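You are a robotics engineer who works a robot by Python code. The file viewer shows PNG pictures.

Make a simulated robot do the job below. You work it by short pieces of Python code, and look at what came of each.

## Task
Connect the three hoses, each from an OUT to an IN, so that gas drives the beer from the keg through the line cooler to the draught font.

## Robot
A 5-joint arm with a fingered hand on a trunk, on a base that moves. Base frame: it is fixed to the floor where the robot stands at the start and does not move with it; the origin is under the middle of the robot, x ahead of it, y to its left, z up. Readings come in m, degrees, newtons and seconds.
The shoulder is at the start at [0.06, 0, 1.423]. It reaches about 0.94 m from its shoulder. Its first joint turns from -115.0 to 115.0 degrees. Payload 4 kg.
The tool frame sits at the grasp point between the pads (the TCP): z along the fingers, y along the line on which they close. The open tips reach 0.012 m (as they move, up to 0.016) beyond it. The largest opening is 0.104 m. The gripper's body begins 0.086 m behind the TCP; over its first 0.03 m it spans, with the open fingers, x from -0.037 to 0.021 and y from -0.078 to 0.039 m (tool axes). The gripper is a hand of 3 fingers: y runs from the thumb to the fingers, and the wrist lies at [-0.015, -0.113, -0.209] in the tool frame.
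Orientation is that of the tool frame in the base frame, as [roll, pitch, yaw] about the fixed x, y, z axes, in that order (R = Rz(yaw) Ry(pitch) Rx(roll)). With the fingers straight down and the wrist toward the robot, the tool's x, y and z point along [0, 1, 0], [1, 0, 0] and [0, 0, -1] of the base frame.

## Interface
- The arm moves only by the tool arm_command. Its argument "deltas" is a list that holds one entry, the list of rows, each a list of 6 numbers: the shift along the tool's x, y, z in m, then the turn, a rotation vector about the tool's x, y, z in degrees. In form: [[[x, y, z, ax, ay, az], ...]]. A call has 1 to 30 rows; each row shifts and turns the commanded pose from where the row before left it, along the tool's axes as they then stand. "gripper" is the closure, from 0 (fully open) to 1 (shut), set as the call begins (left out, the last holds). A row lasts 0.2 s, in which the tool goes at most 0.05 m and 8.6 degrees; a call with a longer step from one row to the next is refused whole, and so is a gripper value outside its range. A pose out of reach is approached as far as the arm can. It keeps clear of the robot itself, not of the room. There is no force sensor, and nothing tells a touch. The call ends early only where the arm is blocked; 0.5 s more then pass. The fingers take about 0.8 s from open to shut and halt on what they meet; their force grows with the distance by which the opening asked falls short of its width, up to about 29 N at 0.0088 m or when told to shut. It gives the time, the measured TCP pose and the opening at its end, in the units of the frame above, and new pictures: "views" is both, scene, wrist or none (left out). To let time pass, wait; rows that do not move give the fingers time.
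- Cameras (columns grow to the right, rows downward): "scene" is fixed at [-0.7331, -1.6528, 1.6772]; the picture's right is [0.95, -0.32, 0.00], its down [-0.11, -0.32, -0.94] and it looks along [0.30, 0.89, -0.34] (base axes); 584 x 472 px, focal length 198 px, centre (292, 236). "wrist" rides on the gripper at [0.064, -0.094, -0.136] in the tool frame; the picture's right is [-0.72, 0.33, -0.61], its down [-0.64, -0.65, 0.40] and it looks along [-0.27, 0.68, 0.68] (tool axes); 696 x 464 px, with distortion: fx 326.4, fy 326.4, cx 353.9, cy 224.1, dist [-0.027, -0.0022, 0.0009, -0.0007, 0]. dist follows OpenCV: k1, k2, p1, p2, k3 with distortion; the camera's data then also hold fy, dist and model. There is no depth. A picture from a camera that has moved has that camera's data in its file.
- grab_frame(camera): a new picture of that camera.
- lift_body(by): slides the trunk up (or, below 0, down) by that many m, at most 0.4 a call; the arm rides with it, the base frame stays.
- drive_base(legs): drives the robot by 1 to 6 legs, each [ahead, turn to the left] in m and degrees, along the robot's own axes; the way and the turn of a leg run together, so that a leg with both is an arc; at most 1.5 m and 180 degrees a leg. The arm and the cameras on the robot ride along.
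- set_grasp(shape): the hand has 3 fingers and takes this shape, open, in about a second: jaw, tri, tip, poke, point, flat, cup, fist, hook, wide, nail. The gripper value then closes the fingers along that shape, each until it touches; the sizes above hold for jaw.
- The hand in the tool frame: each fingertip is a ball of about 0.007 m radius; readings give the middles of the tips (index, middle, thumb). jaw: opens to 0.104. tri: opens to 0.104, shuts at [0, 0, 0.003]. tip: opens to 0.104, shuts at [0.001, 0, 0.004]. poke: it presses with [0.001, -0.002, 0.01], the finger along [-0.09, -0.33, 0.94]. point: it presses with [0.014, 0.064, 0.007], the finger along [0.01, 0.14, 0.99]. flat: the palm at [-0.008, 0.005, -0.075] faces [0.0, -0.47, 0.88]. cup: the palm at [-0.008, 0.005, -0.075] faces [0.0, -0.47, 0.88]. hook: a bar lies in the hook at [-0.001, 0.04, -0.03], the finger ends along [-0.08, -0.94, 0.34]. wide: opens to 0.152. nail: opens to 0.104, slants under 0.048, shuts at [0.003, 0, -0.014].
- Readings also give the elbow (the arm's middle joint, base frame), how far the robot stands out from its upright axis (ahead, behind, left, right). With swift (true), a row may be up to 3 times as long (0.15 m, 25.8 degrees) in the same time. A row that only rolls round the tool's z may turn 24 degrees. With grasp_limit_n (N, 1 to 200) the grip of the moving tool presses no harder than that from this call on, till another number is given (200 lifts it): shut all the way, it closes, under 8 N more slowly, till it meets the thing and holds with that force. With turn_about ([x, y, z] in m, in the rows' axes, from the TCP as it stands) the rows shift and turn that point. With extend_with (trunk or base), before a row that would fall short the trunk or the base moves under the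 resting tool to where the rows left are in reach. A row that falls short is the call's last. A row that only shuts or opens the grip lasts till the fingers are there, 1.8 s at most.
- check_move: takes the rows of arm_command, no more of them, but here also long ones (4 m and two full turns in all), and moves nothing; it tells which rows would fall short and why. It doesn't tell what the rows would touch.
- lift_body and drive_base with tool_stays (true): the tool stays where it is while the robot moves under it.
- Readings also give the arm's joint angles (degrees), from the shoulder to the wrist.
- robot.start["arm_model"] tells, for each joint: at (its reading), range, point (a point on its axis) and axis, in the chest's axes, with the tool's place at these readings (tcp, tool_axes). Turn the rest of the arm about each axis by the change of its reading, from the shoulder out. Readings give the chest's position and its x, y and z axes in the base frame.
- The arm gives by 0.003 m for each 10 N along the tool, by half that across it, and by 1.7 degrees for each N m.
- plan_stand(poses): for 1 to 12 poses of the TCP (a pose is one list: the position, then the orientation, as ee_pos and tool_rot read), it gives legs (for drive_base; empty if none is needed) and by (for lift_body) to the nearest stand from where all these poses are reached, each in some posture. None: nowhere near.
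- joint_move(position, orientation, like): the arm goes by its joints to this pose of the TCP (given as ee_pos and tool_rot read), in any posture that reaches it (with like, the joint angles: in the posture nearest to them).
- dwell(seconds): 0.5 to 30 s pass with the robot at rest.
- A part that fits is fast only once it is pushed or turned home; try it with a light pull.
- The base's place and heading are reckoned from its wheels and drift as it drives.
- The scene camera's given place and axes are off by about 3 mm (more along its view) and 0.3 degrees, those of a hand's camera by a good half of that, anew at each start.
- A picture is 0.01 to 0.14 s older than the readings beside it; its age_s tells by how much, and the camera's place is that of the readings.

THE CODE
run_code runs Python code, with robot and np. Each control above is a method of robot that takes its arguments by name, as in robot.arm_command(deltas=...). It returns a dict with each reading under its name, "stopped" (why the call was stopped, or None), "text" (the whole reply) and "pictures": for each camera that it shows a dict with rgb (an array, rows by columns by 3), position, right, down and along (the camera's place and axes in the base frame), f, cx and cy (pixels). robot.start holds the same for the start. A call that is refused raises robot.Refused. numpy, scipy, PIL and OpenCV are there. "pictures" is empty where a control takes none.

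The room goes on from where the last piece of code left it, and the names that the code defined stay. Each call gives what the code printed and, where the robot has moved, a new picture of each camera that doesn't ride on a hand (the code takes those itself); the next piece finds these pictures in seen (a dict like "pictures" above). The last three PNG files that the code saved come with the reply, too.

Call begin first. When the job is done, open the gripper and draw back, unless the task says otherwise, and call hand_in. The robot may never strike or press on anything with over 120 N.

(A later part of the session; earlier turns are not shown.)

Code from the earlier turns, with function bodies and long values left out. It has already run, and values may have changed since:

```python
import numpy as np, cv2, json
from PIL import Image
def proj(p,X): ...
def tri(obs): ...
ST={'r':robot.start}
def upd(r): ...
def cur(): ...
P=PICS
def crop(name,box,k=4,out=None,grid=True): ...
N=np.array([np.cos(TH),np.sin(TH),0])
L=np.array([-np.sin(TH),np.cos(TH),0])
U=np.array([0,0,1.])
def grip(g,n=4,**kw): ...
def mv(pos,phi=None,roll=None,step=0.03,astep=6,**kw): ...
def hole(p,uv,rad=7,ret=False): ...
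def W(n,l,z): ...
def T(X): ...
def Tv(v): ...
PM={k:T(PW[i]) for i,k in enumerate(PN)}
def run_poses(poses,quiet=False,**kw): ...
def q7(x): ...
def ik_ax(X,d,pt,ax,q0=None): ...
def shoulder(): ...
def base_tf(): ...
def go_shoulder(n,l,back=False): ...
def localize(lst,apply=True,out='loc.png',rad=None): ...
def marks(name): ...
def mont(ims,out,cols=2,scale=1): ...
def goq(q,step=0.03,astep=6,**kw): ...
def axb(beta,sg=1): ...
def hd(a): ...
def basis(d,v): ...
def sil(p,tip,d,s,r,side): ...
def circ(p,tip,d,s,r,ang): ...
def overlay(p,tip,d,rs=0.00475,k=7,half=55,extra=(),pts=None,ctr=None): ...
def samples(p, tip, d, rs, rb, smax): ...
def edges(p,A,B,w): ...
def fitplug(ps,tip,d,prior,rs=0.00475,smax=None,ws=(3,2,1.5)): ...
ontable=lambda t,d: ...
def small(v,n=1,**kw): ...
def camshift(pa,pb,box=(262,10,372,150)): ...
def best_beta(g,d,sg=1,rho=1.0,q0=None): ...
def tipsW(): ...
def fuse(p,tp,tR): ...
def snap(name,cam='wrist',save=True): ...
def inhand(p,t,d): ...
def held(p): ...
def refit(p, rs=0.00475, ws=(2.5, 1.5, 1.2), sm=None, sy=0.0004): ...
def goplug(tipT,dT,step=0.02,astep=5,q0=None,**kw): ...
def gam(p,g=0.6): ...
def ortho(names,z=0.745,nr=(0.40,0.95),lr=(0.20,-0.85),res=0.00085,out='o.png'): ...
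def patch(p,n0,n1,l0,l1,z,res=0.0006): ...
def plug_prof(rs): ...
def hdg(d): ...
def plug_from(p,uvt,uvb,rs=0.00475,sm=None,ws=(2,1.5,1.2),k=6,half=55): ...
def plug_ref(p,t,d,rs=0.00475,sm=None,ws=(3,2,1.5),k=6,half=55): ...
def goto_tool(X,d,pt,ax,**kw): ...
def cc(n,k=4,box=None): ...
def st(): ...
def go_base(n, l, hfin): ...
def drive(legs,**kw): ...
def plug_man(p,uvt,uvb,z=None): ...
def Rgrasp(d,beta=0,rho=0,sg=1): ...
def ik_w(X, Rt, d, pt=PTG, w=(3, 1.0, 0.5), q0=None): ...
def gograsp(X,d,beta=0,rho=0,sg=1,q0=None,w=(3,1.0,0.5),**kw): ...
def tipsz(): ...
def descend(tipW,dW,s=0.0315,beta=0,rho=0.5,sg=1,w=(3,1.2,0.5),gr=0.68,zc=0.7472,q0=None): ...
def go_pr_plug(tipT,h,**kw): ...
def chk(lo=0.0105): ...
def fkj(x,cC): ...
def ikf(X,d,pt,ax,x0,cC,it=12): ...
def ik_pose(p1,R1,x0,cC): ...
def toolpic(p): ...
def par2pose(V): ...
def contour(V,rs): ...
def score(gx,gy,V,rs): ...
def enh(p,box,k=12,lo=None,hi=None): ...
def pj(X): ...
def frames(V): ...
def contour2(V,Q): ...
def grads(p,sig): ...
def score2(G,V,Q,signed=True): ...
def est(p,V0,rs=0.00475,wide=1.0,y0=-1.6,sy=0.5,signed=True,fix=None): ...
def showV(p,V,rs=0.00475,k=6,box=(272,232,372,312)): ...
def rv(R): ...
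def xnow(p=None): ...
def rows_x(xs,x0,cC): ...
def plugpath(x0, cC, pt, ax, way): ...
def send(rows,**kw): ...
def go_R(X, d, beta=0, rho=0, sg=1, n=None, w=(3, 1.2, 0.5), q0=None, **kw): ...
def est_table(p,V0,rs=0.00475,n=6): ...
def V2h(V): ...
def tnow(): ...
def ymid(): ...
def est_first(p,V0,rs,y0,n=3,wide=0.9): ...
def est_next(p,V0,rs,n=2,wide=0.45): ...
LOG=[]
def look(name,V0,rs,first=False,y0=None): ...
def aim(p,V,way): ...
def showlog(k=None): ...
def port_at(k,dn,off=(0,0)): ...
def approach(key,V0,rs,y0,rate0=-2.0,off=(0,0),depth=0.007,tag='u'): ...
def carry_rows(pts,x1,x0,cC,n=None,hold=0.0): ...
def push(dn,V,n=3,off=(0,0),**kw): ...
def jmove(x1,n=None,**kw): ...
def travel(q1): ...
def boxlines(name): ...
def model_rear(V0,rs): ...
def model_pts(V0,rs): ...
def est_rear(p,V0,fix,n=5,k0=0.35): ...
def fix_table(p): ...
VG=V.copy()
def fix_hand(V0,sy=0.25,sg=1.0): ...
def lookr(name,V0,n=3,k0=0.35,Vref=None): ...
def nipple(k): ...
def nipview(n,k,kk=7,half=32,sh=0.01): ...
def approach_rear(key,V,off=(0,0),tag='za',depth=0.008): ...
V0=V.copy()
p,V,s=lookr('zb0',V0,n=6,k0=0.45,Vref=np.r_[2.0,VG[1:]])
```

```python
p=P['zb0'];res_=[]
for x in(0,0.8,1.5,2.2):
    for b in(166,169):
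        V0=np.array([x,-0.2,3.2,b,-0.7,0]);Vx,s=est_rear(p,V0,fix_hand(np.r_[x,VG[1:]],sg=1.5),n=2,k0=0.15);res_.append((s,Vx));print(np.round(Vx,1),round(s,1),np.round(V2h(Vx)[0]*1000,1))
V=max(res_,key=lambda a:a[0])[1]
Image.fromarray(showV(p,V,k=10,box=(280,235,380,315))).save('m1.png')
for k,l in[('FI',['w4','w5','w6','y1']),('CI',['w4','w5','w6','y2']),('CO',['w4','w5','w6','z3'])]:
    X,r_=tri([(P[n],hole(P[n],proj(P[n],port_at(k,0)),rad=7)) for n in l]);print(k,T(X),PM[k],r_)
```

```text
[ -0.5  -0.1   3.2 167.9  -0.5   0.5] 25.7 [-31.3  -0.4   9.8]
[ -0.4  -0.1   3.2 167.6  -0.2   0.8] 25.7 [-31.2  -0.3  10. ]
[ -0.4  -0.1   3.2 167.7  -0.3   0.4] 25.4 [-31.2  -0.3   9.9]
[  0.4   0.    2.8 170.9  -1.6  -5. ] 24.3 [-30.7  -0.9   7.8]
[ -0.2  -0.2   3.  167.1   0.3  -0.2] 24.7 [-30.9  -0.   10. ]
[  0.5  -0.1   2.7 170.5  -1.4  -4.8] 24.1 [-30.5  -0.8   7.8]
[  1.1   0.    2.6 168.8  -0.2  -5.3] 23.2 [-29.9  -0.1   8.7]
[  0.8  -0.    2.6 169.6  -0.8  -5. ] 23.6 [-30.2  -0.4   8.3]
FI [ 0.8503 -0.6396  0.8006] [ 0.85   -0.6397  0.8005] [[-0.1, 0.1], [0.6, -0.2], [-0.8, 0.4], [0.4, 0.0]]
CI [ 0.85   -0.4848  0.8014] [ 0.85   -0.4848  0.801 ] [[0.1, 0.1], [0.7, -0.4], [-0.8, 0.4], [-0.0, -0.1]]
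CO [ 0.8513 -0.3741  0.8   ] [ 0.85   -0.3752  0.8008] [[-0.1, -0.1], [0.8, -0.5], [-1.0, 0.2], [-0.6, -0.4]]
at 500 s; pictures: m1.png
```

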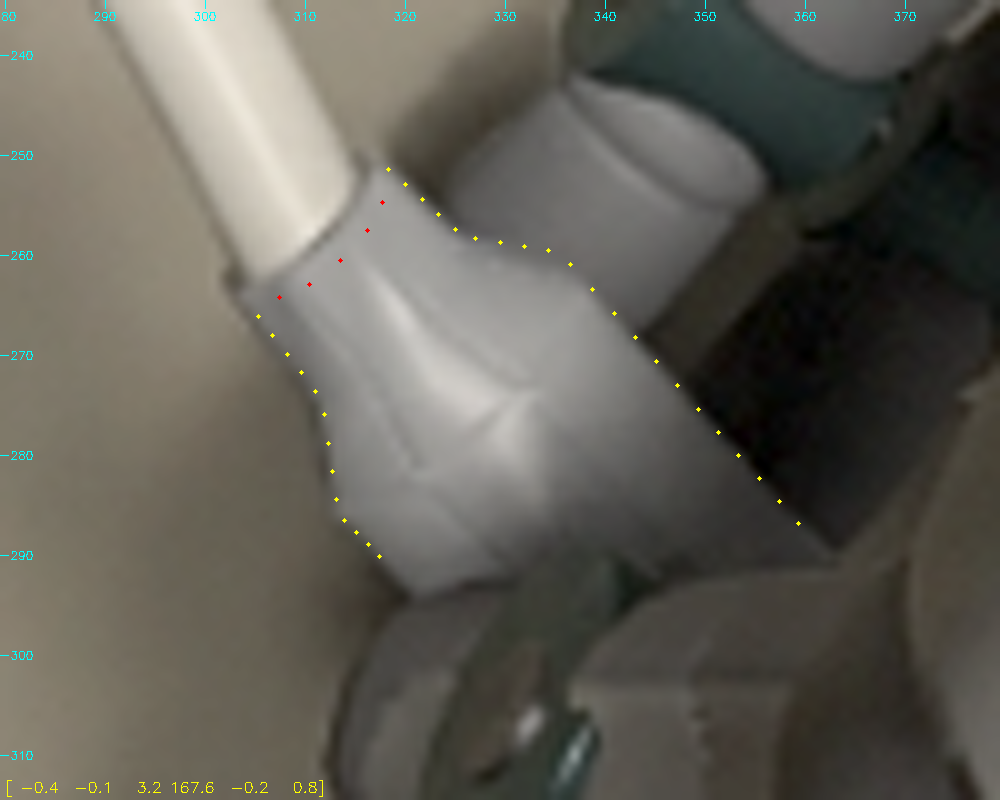

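```python
def tiperr(p,V,key,off=(0,0)):
    t,d=V2h(V);e=Tv(p['tp']+p['tR']@t-port_at(key,0,off))*1000;return e
def plugshift(pa,pb,box=(300,250,340,290)):
    x0,y0,x1,y1=box;f=lambda p:cv2.resize(cv2.GaussianBlur(p['rgb'].astype(np.float32).mean(2),(0,0),0.7)[y0-12:y1+12,x0-12:x1+12],None,fx=4,fy=4,interpolation=cv2.INTER_CUBIC)
    g=lambda a:np.hypot(cv2.Sobel(np.log(a+30),-1,1,0),cv2.Sobel(np.log(a+30),-1,0,1))
    A,B=g(f(pa)),g(f(pb));r=cv2.matchTemplate(B,A[48:-48,48:-48],cv2.TM_CCOEFF_NORMED);iy,ix=np.unravel_index(r.argmax(),r.shape);return np.array([ix-48,iy-48])/4
def try_in(key,V,off=(0,0),tag='zc',depth=0.005):
    p=snap(tag+'0',save=False)
    if tiperr(p,V,key)[0]>-9: aim(p,V,[(port_at(key,-0.012,off),N,2)]);p=snap(tag+'0',save=False)
    print('start',np.round(tiperr(p,V,key,off),1))
    aim(p,V,[(port_at(key,-0.007,off),N,2)]);p=snap(tag+'1',save=False);e1=tiperr(p,V,key,off);print('at -7',np.round(e1,1))
    x0,cC=xnow(p);t,d=V2h(V);tw=p['tp']+p['tR']@t
    aim(p,V,[(tw+N*0.004-0.7e-3*(L*e1[1]+U*e1[2]),N,1)]);p=snap(tag+'2',save=False);e2=tiperr(p,V,key,off);print('at -3',np.round(e2,1))
    tw=p['tp']+p['tR']@t;c=-0.5e-3*(L*e2[1]+U*e2[2])
    aim(p,V,[(tw+N*0.0015+c,N,1),(tw+N*(depth-e2[0]*1e-3)+c,N,2)]);q=snap(tag+'3',save=False)
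    print('end',np.round(tiperr(q,V,key,off),1),'plug shift px',plugshift(p,q),'since start',plugshift(P[tag+'0'],p));st()
    mont([cc(tag+s_,k=5,box=(280,235,400,335)) for s_ in '23'],'m1.png')
V=np.array([0.3,-0.1,3.1,168.3,-0.7,0])
try_in('FI',V,off=(0.0,0.0007))
```

```text
start [-11.7  -0.8   0.3]
at -7 [-5.6  1.7 -0.7]
at -3 [-2.7  0.1  1.3]
end [2.1 0.1 1. ] plug shift px [-1. -2.] since start [ 0.25 -0.25]
t 507.5 op 0.0121 [[0.0087, 0.0136, 0.0041], [-0.0091, 0.0125, 0.0038], [0.0007, -0.0136, 0.0033]]
at 508 s; pictures: scene, m1.png
```

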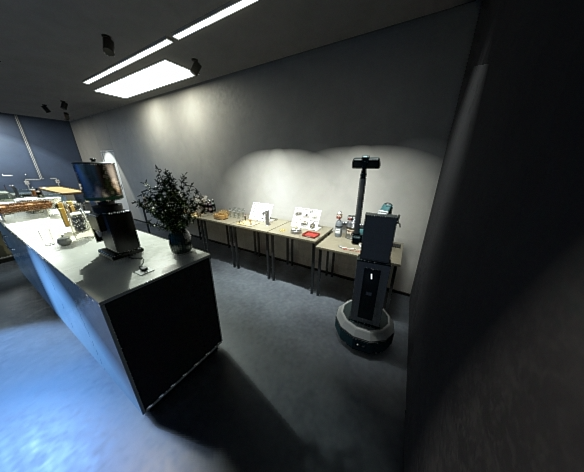

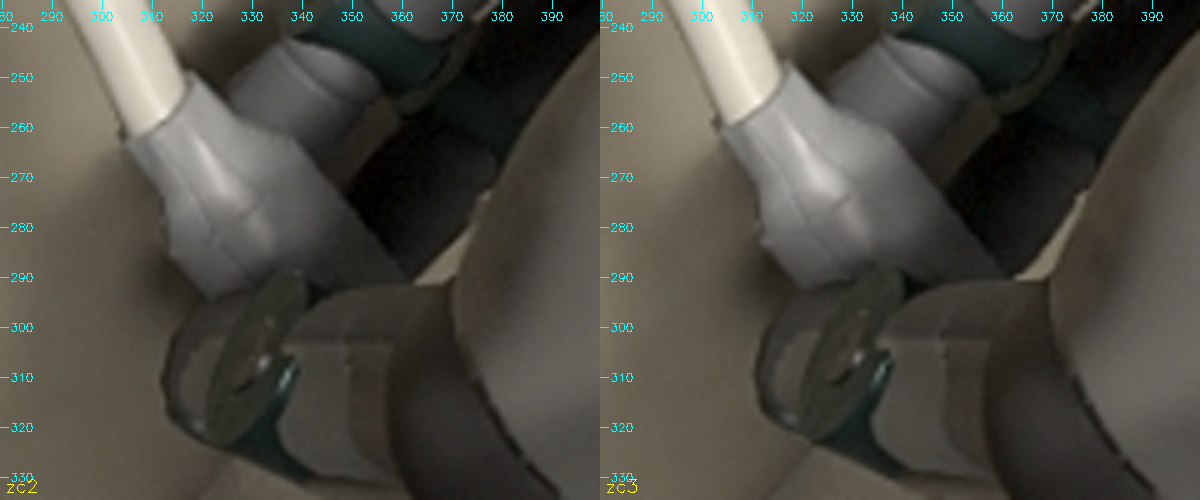

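```python
push(-0.016,V,2)
p=snap('zd',save=False);print(plugshift(P['zc2'],p),plugshift(P['zb0'],p))
Vx,s=est_rear(p,V,fix_hand(np.r_[0.3,VG[1:]],sg=1.0),n=3,k0=0.12);print(np.round(Vx,1),s)
V=0.5*(V+Vx)
try_in('FI',V,off=(0.0014,0.0002),tag='ze')
```

```text
[-0.75  0.75] [0.25 0.  ]
[  0.7  -0.1   3.1 167.9  -1.1  -4.3] 25.3335847331113
start [-11.1  -0.4  -0.2]
at -7 [-7.7 -1.8  0.2]
at -3 [-3.7 -0.6 -0.4]
end [ 2.7  0.7 -0.5] plug shift px [-2.   -3.25] since start [0.25 0.  ]
t 512.5 op 0.0109 [[0.0087, 0.0136, 0.0041], [-0.0091, 0.0125, 0.0038], [0.001, -0.0139, 0.0027]]
at 513 s; pictures: scene, m1.png
```

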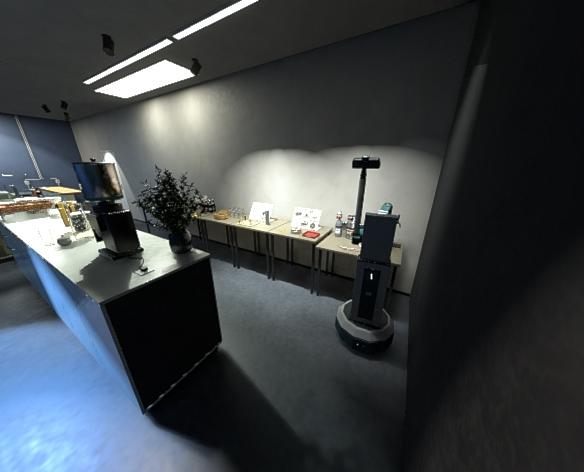

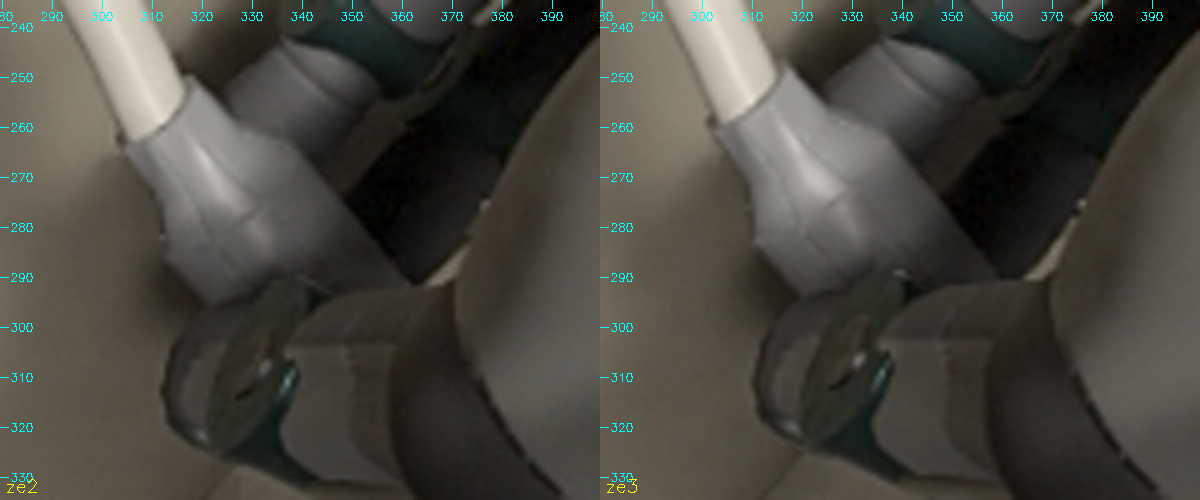

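```python
push(-0.016,V,2)
p=snap('zf',save=False);st()
def logim(p):
    q=dict(p);a=np.log(p['rgb'].astype(np.float32).mean(2)+12);a=a-0.7*cv2.GaussianBlur(a,(0,0),5);r=a[240:310,295:385];lo,hi=np.percentile(r,[1,99])
    q['rgb']=np.repeat((255*np.clip((a-lo)/(hi-lo),0,1)).astype(np.uint8)[...,None],3,2);return q
mont([crop(logim(P[n]),(295,238,385,318),8) for n in('y3','z1','za0','zf')],'m1.png')
```

```text
t 513.7 op 0.0112 [[0.0087, 0.0136, 0.0041], [-0.0091, 0.0125, 0.0038], [0.0, -0.0139, 0.0029]]
at 514 s; pictures: scene, m1.png
```

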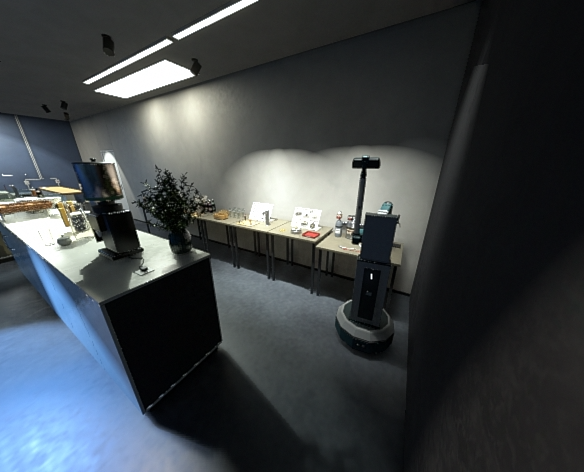

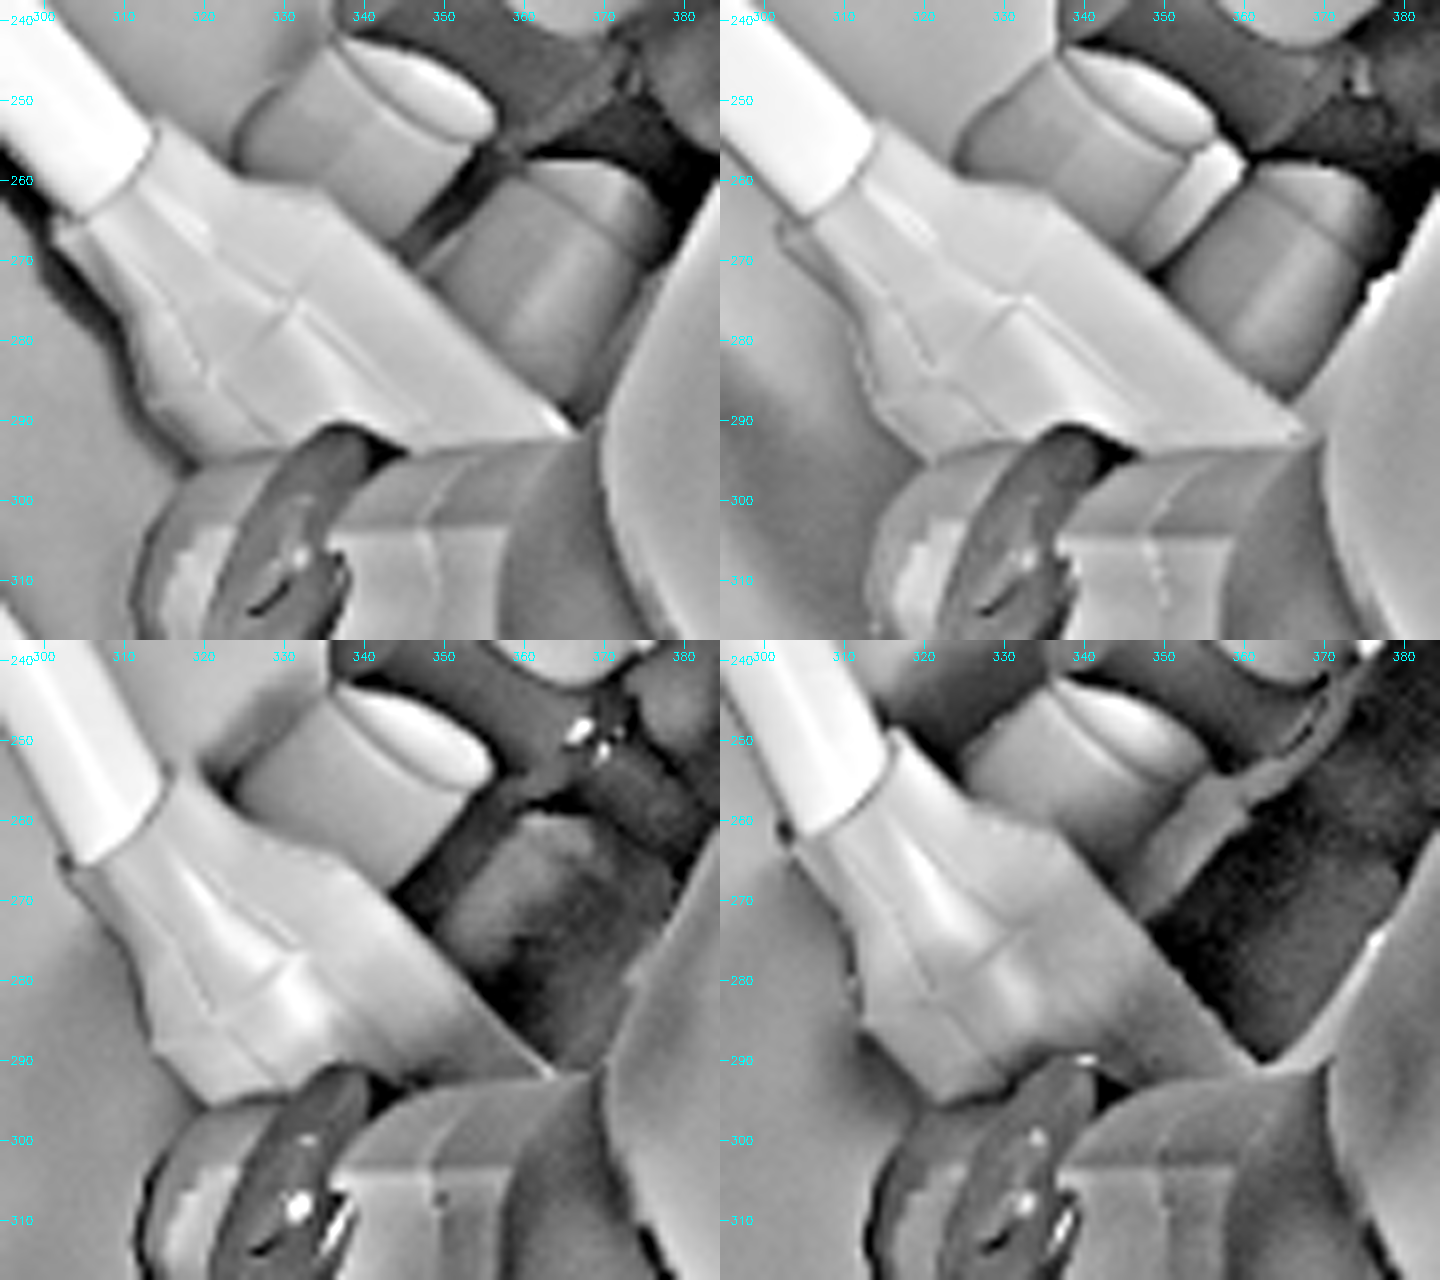

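```python
print(plugshift(P['ze2'],P['zf']))
try_in('FI',V,off=(0.0008,-0.0025),tag='zg')
```

```text
[-1. -1.]
start [-10.8  -0.4   3.9]
at -7 [-7.5  0.5 -0.7]
at -3 [-3.   1.3 -1.4]
end [ 3.6  0.4 -1. ] plug shift px [-1. -4.] since start [0.25 0.  ]
t 520.4 op 0.0107 [[0.0099, 0.0139, 0.0047], [-0.0085, 0.0126, 0.0045], [0.0019, -0.0143, 0.0028]]
at 520 s; pictures: scene, m1.png
```

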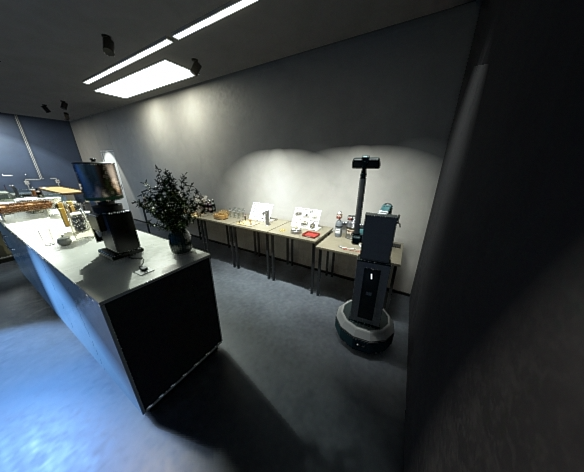

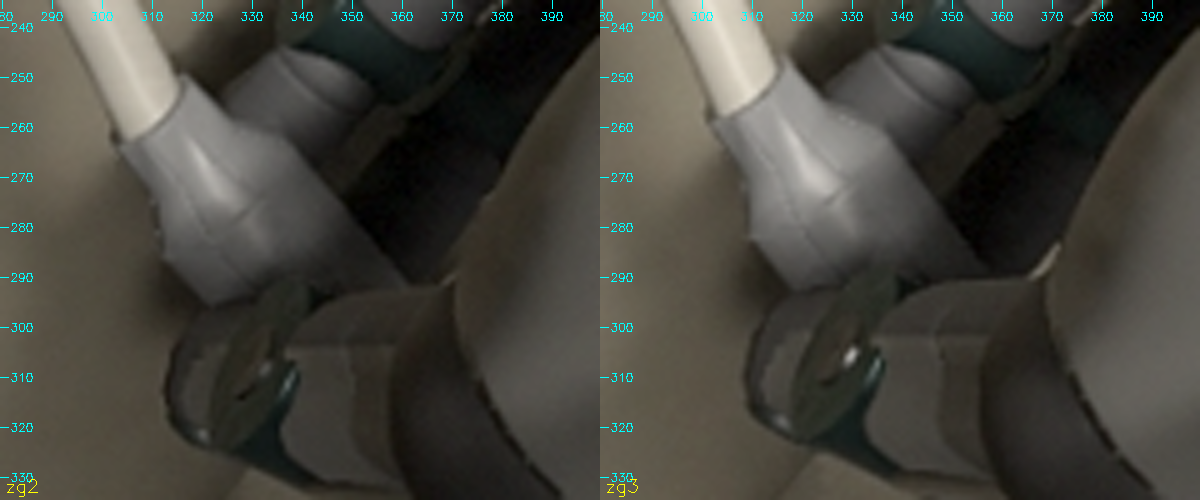

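```python
push(-0.018,V,2)
p=snap('zh',save=False);st()
for n in('y3','z1','za0','zb0','zf','zh'):
    out=[]
    for gm in(3,0,-3,-6,-9,-12):
        b0={'y3':175,'z1':177,'za0':173}.get(n,168)-1.4*(gm+0.7)
        V0=np.array([0,0.1,3.2,b0,gm,0]);Vx,s=est_rear(P[n],V0,lambda V:0.5*((V[:,1]-0.1)/0.3)**2+0.5*((V[:,4]-gm)/0.3)**2,n=3,k0=0.25);out.append('%d: b%.1f z%.1f x%.1f s%.1f'%(gm,Vx[3],Vx[2],Vx[0],s))
    print(n,' | '.join(out))
```

```text
t 521.3 op 0.0107 [[0.0087, 0.013, 0.0044], [-0.0092, 0.013, 0.0038], [0.0011, -0.0141, 0.0028]]
y3 3: b169.7 z3.9 x-0.6 s25.0 | 0: b175.1 z3.7 x-0.4 s24.9 | -3: b178.3 z3.6 x-1.1 s25.8 | -6: b182.4 z3.6 x-1.7 s25.1 | -9: b187.1 z3.5 x-1.3 s22.4 | -12: b190.5 z3.5 x-1.3 s21.9
z1 3: b173.0 z3.1 x0.0 s20.5 | 0: b176.5 z3.2 x-0.8 s22.8 | -3: b179.6 z3.3 x-1.4 s23.7 | -6: b182.8 z3.3 x-1.8 s23.4 | -9: b187.5 z3.2 x-2.3 s22.3 | -12: b191.3 z2.6 x-2.4 s20.6
za0 3: b168.5 z3.4 x0.4 s22.6 | 0: b171.7 z3.8 x-0.8 s23.5 | -3: b175.2 z3.9 x-1.6 s24.8 | -6: b178.2 z3.9 x-2.0 s23.6 | -9: b182.4 z3.6 x-1.7 s19.6 | -12: b185.9 z3.8 x-2.1 s20.1
zb0 3: b163.9 z3.3 x0.2 s25.3 | 0: b167.4 z3.4 x-0.4 s25.8 | -3: b172.8 z3.0 x-0.1 s25.9 | -6: b176.1 z3.3 x-0.8 s26.7 | -9: b179.6 z3.5 x-1.6 s26.6 | -12: b183.7 z3.4 x-2.0 s26.1
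zf 3: b161.6 z3.8 x0.6 s26.6 | 0: b165.6 z3.7 x-0.0 s26.5 | -3: b170.5 z3.5 x0.2 s26.3 | -6: b173.7 z3.7 x-0.5 s27.2 | -9: b177.3 z3.7 x-1.2 s26.8 | -12: b180.6 z4.0 x-1.9 s26.9
zh 3: b160.4 z4.1 x1.3 s25.4 | 0: b163.9 z4.2 x0.7 s25.4 | -3: b168.7 z3.8 x0.9 s25.5 | -6: b171.5 z4.1 x0.2 s26.5 | -9: b175.6 z4.3 x-0.7 s26.1 | -12: b179.6 z4.2 x-1.2 s24.5
at 522 s; pictures: scene
```

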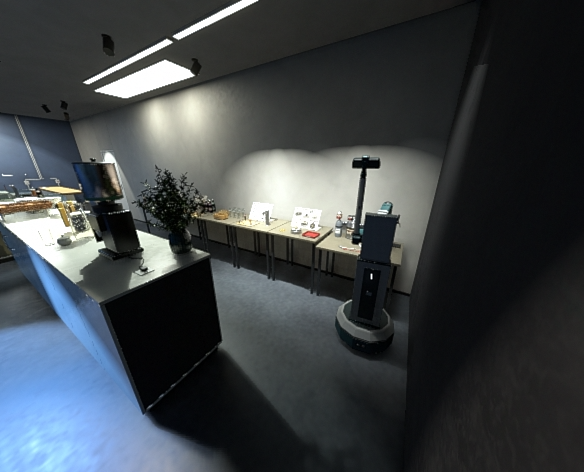

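```python
V,s=est_rear(P['zh'],np.array([0.5,0.1,4,170,-4.5,0]),lambda V:0.5*((V[:,1]-0.1)/0.2)**2+0.5*((V[:,4]+4.5)/0.3)**2,n=8,k0=0.15);print(np.round(V,1),s)
try_in('FI',V,off=(0.0,0.0),tag='zi',depth=0.004)
Image.fromarray(showV(P['zi2'],V,k=10,box=(280,235,380,315))).save('m2.png')
```

```text
[  0.5   0.    4.1 169.8  -4.5  -1. ] 26.35993040134199
start [-12.1  -0.4  -1.6]
at -7 [-7.6  0.2  0.5]
at -3 [-4.1  0.5 -0.2]
end [ 4.8  0.1 -1. ] plug shift px [-2.75 -1.  ] since start [1.75 2.25]
t 524.7 op 0.0114 [[0.0087, 0.013, 0.0044], [-0.0083, 0.0131, 0.0037], [0.0004, -0.0145, 0.0025]]
at 525 s; pictures: scene, m1.png, m2.png
```

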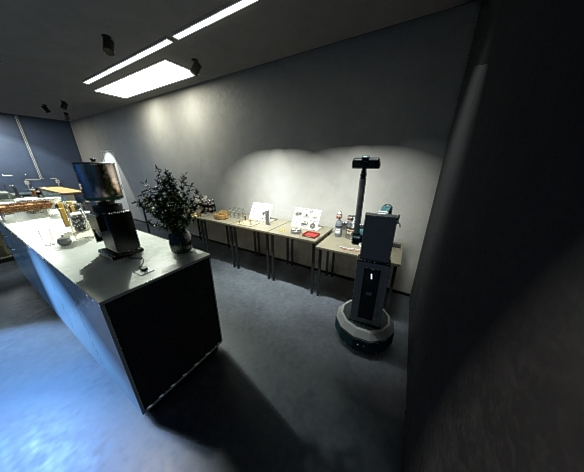

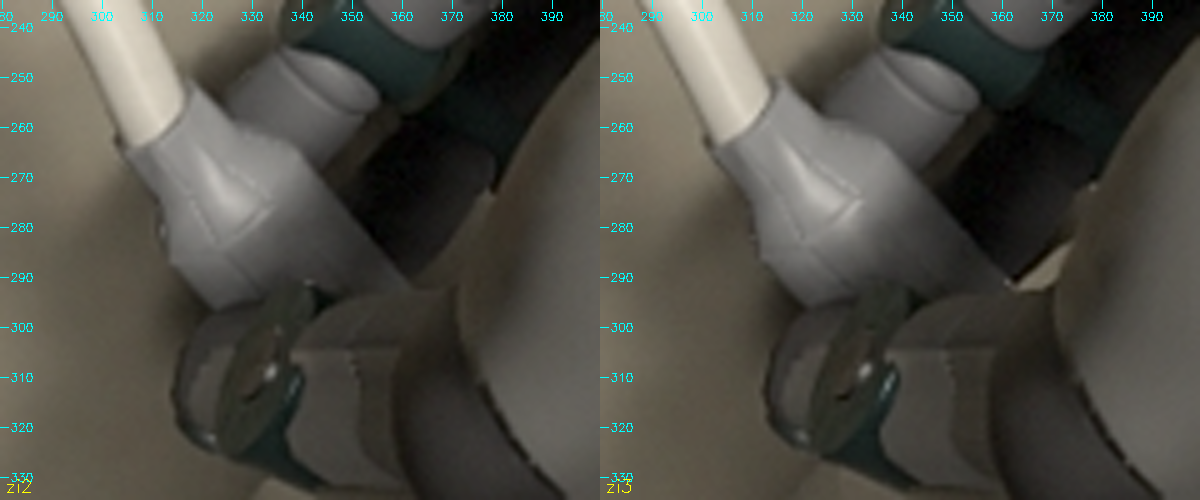

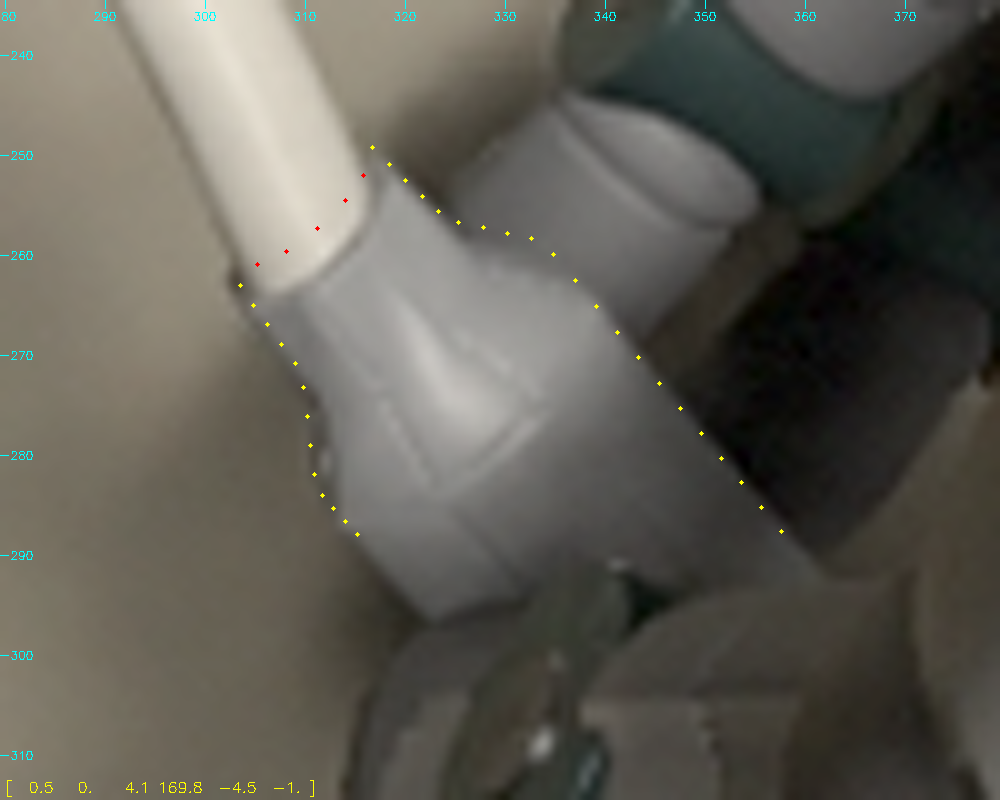

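```python
def prog(name,V,key,ref):
    p=snap(name,save=False);e=tiperr(p,V,key);sh=plugshift(P[ref],p);al=(sh@np.array([0.65,0.76]))/1.8
    print(name,'hand-based',np.round(e,1),'shift px',sh,'depth ~%.1f'%(e[0]+al),'op',ST['r']['opening']);return p
push(0.007,V,2);prog('zj1',V,'FI','zi0')
push(0.008,V,2,gripper=1.0,grasp_limit_n=200);prog('zj2',V,'FI','zi0');st()
mont([cc(n,k=5,box=(280,235,400,345)) for n in('zj1','zj2')],'m1.png')
```

```text
zj1 hand-based [11.1 -0.7 -1.1] shift px [-1.75  0.  ] depth ~10.5 op 0.0114
zj2 hand-based [15.7 -0.  -1.2] shift px [-1.75 -3.  ] depth ~13.8 op 0.0099
t 526.3 op 0.0099 [[0.0084, 0.0148, 0.0039], [-0.0083, 0.0131, 0.0037], [0.0021, -0.0133, 0.0031]]
at 526 s; pictures: scene, m1.png
```

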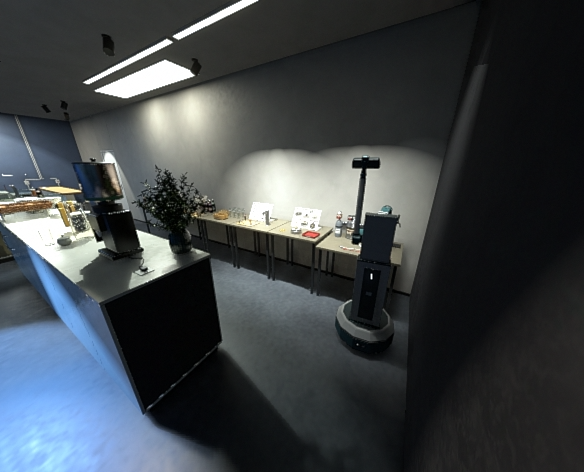

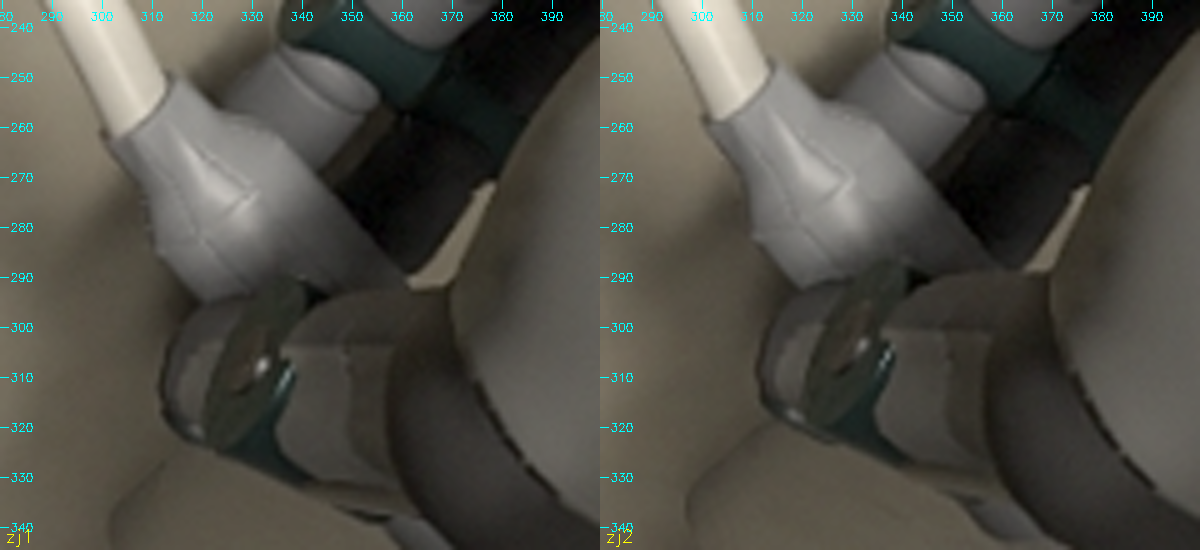

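```python
push(0.008,V,2);prog('zj3',V,'FI','zi0');st()
mont([cc(n,k=5,box=(280,235,400,345)) for n in('zj2','zj3')],'m1.png')
```

```text
zj3 hand-based [21.8  0.7 -1.3] shift px [-2.25 -5.  ] depth ~18.8 op 0.0098
t 527.1 op 0.0098 [[0.0084, 0.0148, 0.0039], [-0.0074, 0.013, 0.0036], [0.0032, -0.0138, 0.0027]]
at 527 s; pictures: scene, m1.png
```

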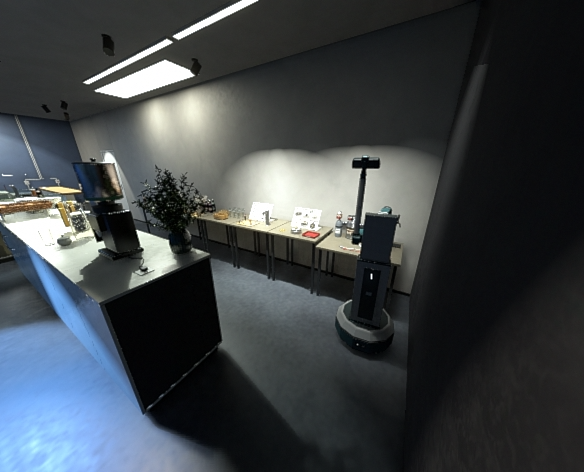

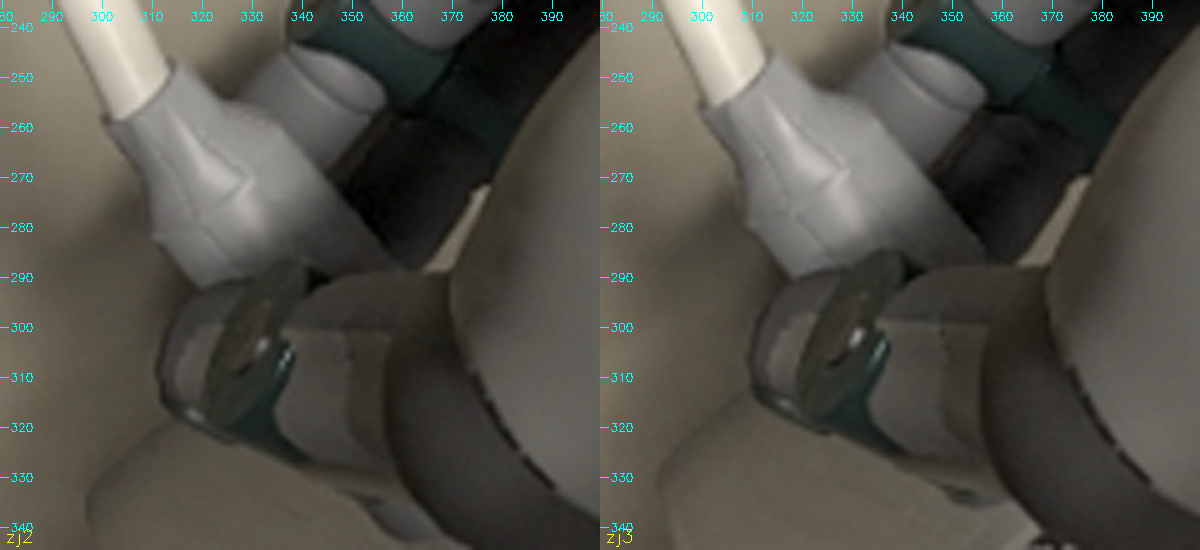

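```python
def pull_release(V,key,ref,tag):
    push(-0.007,V,2);prog(tag+'a',V,key,ref)
    push(-0.005,V,2,gripper=1.0,grasp_limit_n=6);prog(tag+'b',V,key,ref)
    grip(0.64,n=3)
    pp,R=cur();mv(pp-R[:,2]*0.04-N*0.022,step=0.015)
pull_release(V,'FI','zi0','zk')
mv(W(0.74,-0.62,0.90),70,-60,astep=7)
mv(W(0.76,-0.66,0.88),60,40,astep=7);c=snap('zl')
uv=proj(c,port_at('FI',0)).astype(int);crop(gam(c,.7),(max(uv[0]-50,0),max(uv[1]-50,0),uv[0]+70,uv[1]+70),7,'m2.png')
```

```text
zka hand-based [20.3 -0.6 -1.1] shift px [ 1. -2.] depth ~19.8 op 0.0101
zkb hand-based [17.6  0.2 -1.4] shift px [1. 1.] depth ~18.3 op 0.0112
at [ 0.807  -0.6145  0.8343] err mm [ 1.9 -0.2  0.1] deg [ 0.   -0.24 -0.28] q [7.8, 66.3, 0.0, 71.2, 0.0, 37.2, -103.0] op 0.0379 cz 1.2025
at [ 0.7405 -0.6188  0.9008] err mm [0.5 1.2 0.8] deg [ 0.14  0.05 -0.05] q [10.0, 45.8, 0.0, 101.9, 0.0, 12.3, -60.0] op 0.0379 cz 1.2025
at [ 0.7581 -0.6603  0.8817] err mm [-1.9 -0.3  1.7] deg [0.02 0.2  0.01] q [19.8, 48.7, 0.0, 106.1, 0.0, -4.6, 39.7] op 0.0379 cz 1.2026
at 538 s; pictures: scene, zl.png, m2.png
```

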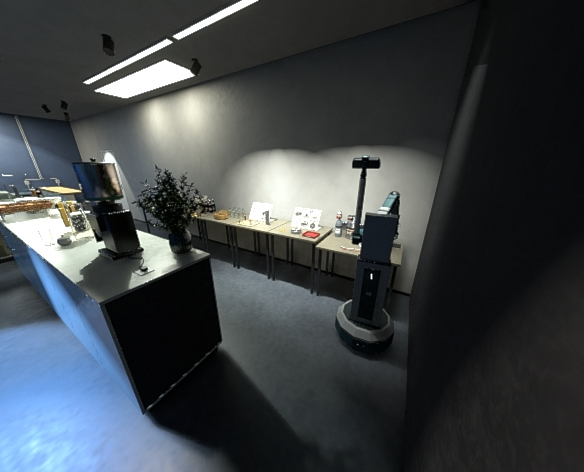

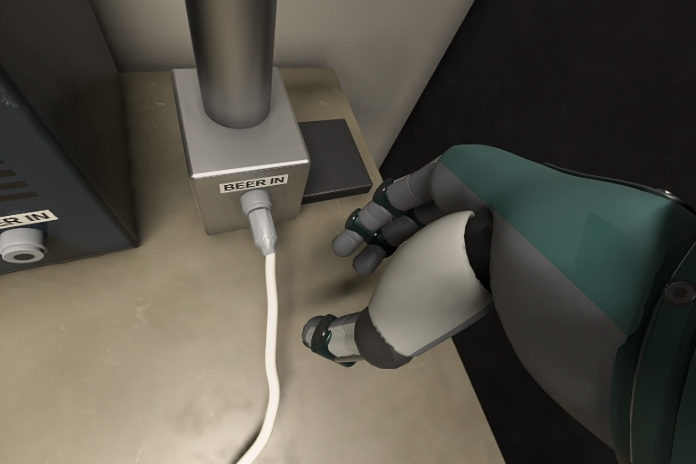

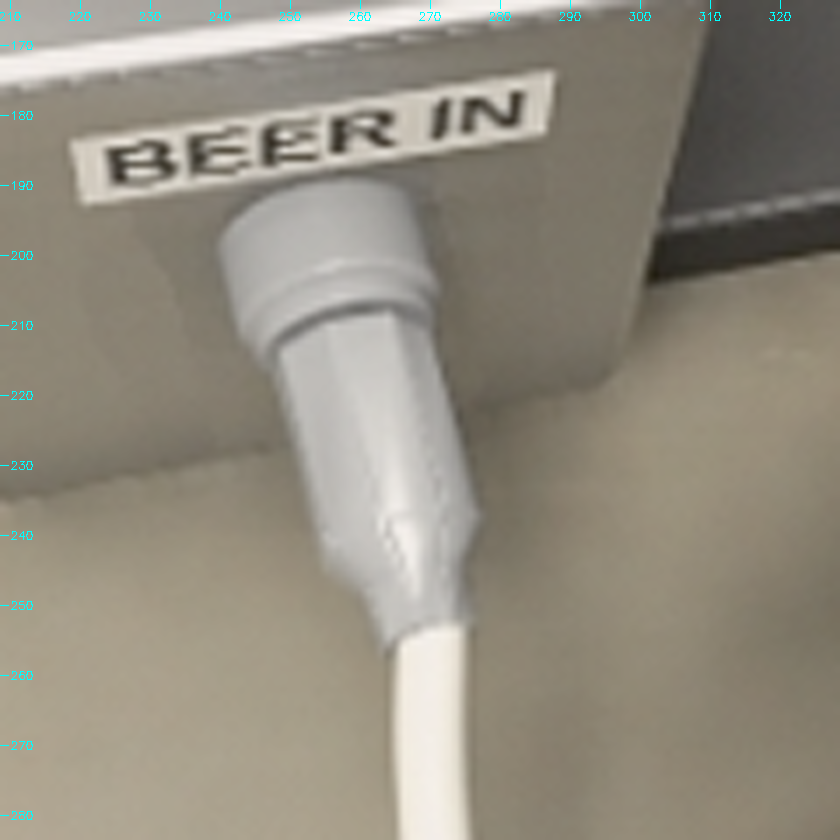

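```python
r=upd(robot.lift_body(by=0.09))
mv(W(0.60,-0.70,0.96),60,0,astep=7);snap('v4',save=False)
mv(W(0.60,-0.48,0.96),65,0,astep=7);snap('v5',save=False)
mv(W(0.55,-0.22,1.0),60,0,astep=7);snap('v6',save=False)
ortho(['v4','v5','v6'])
mont([P[n]['rgb'] for n in('v4','v5','v6')],'m1.png')
```

```text
at [ 0.6007 -0.6992  0.9597] err mm [ 0.7  0.8 -0.3] deg [ 0.12 -0.26 -0.06] q [27.0, 40.4, 0.0, 131.5, 0.0, -22.1, 0.3] op 0.0379 cz 1.2927
at [ 0.6006 -0.4775  0.9589] err mm [ 0.6  2.5 -1.1] deg [0.07 0.12 0.22] q [-3.5, 39.6, 0.0, 130.4, 0.0, -14.8, 0.1] op 0.0379 cz 1.2927
at [ 0.5522 -0.2206  1.0016] err mm [ 2.2 -0.6  1.6] deg [ 0.01 -0.   -0.53] q [-35.9, 37.9, 0.0, 120.2, 0.0, -8.1, 0.1] op 0.0379 cz 1.2927
at 547 s; pictures: scene, o.png, m1.png
```

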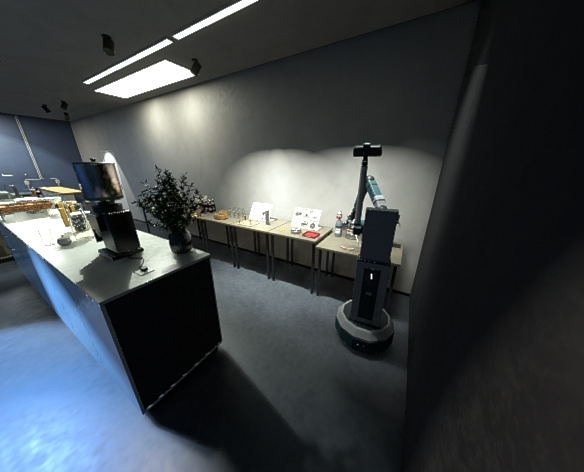

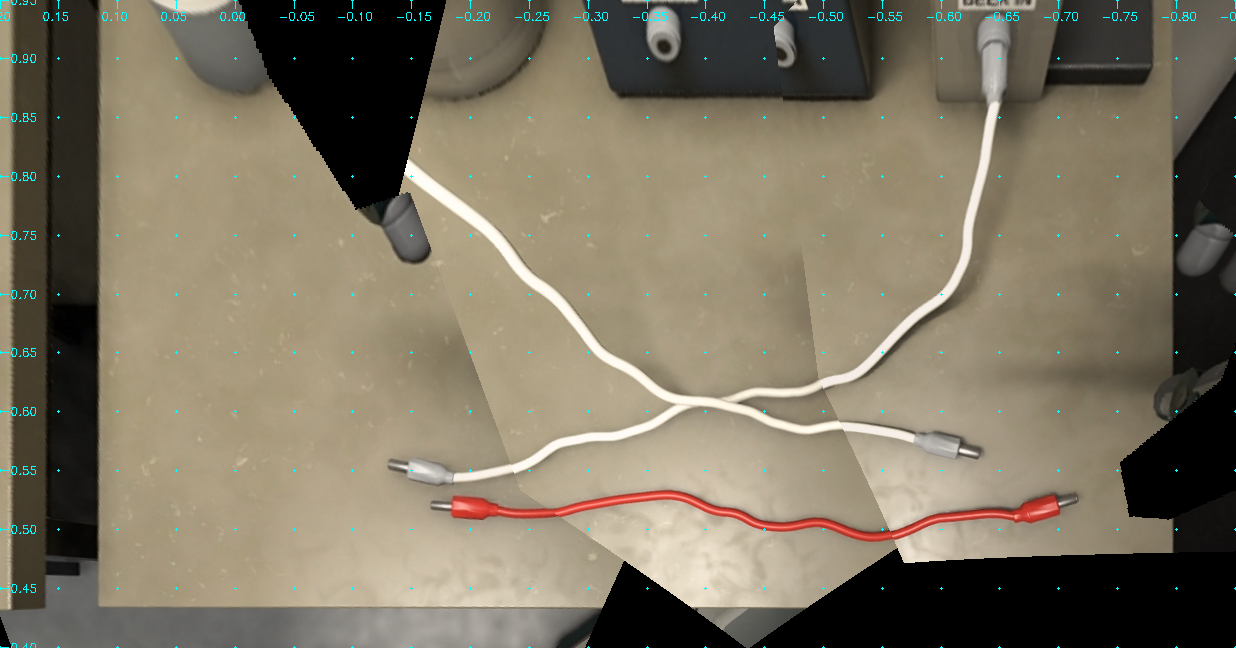

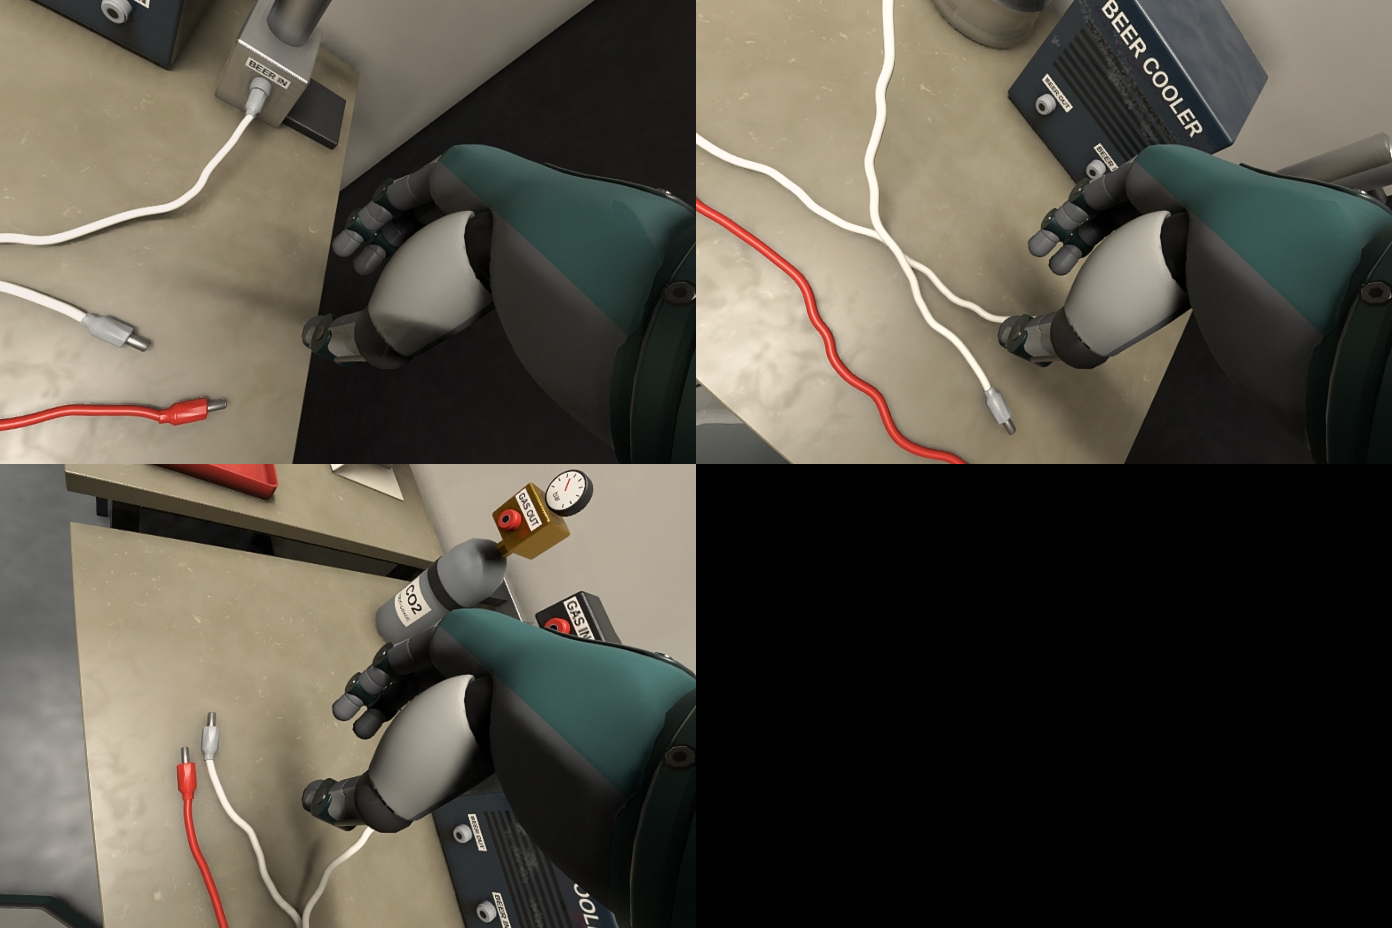

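```python
mv(W(0.56,-0.40,1.05),55,10,astep=7)
travel(25)
drive(go_base(0.215,-0.415,0))
mv(W(0.66,-0.50,1.02),50,45,astep=7);snap('w7',save=False)
mv(W(0.72,-0.54,0.90),50,55,astep=7);snap('w8',save=False)
mv(W(0.76,-0.50,0.86),55,70,astep=7);snap('w9',save=False)
mv(W(0.74,-0.53,0.84),45,20,astep=7);snap('w10',save=False)
mont([marks(n) for n in('w7','w8','w9','w10')],'m1.png')
```

```text
at [ 0.5599 -0.3992  1.0501] err mm [-0.1  0.8  0.1] deg [-0.15 -0.26  0.13] q [-15.0, 21.3, 0.0, 143.4, 0.0, -19.8, 9.8] op 0.0379 cz 1.2927
jmove [ 0.5882 -0.3833  1.1196] [-14.8, 11.9, 0.0, 137.5, 0.0, -4.0, 19.8]
jmove [ 0.616  -0.6721  1.1192] [24.6, 12.2, 0.0, 137.9, 0.0, -5.2, 20.6]
[[0.0, 78.053], [0.159, 0.0], [0.0, -84.79]]
None (array([ 0.1507, -0.4133]), np.float64(-0.2853977639970159)) [ 0.2107 -0.4136  1.2932] [ 0.6106 -0.5734  1.1182]
at [ 0.6594 -0.5006  1.0208] err mm [-0.6 -0.6  0.8] deg [ 0.08 -0.14 -0.18] q [15.0, 33.7, 0.0, 136.6, 0.0, -30.4, 45.2] op 0.0379 cz 1.2932
at [ 0.7213 -0.5369  0.8991] err mm [ 1.3  3.1 -0.9] deg [0.28 0.2  0.36] q [17.3, 59.0, 0.0, 115.8, 0.0, -34.6, 55.2] op 0.0379 cz 1.2932
at [ 0.7597 -0.5019  0.86  ] err mm [-0.3 -1.9  0. ] deg [-0.01 -0.09 -0.24] q [12.8, 66.1, 0.0, 104.8, 0.0, -25.9, 70.1] op 0.0379 cz 1.2932
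at [ 0.7399 -0.5314  0.8398] err mm [-0.1 -1.4 -0.2] deg [-0.3  -0.15  0.38] q [14.9, 69.4, 0.0, 106.3, 0.0, -40.8, 19.5] op 0.0379 cz 1.2932
at 568 s; pictures: scene, m1.png
```

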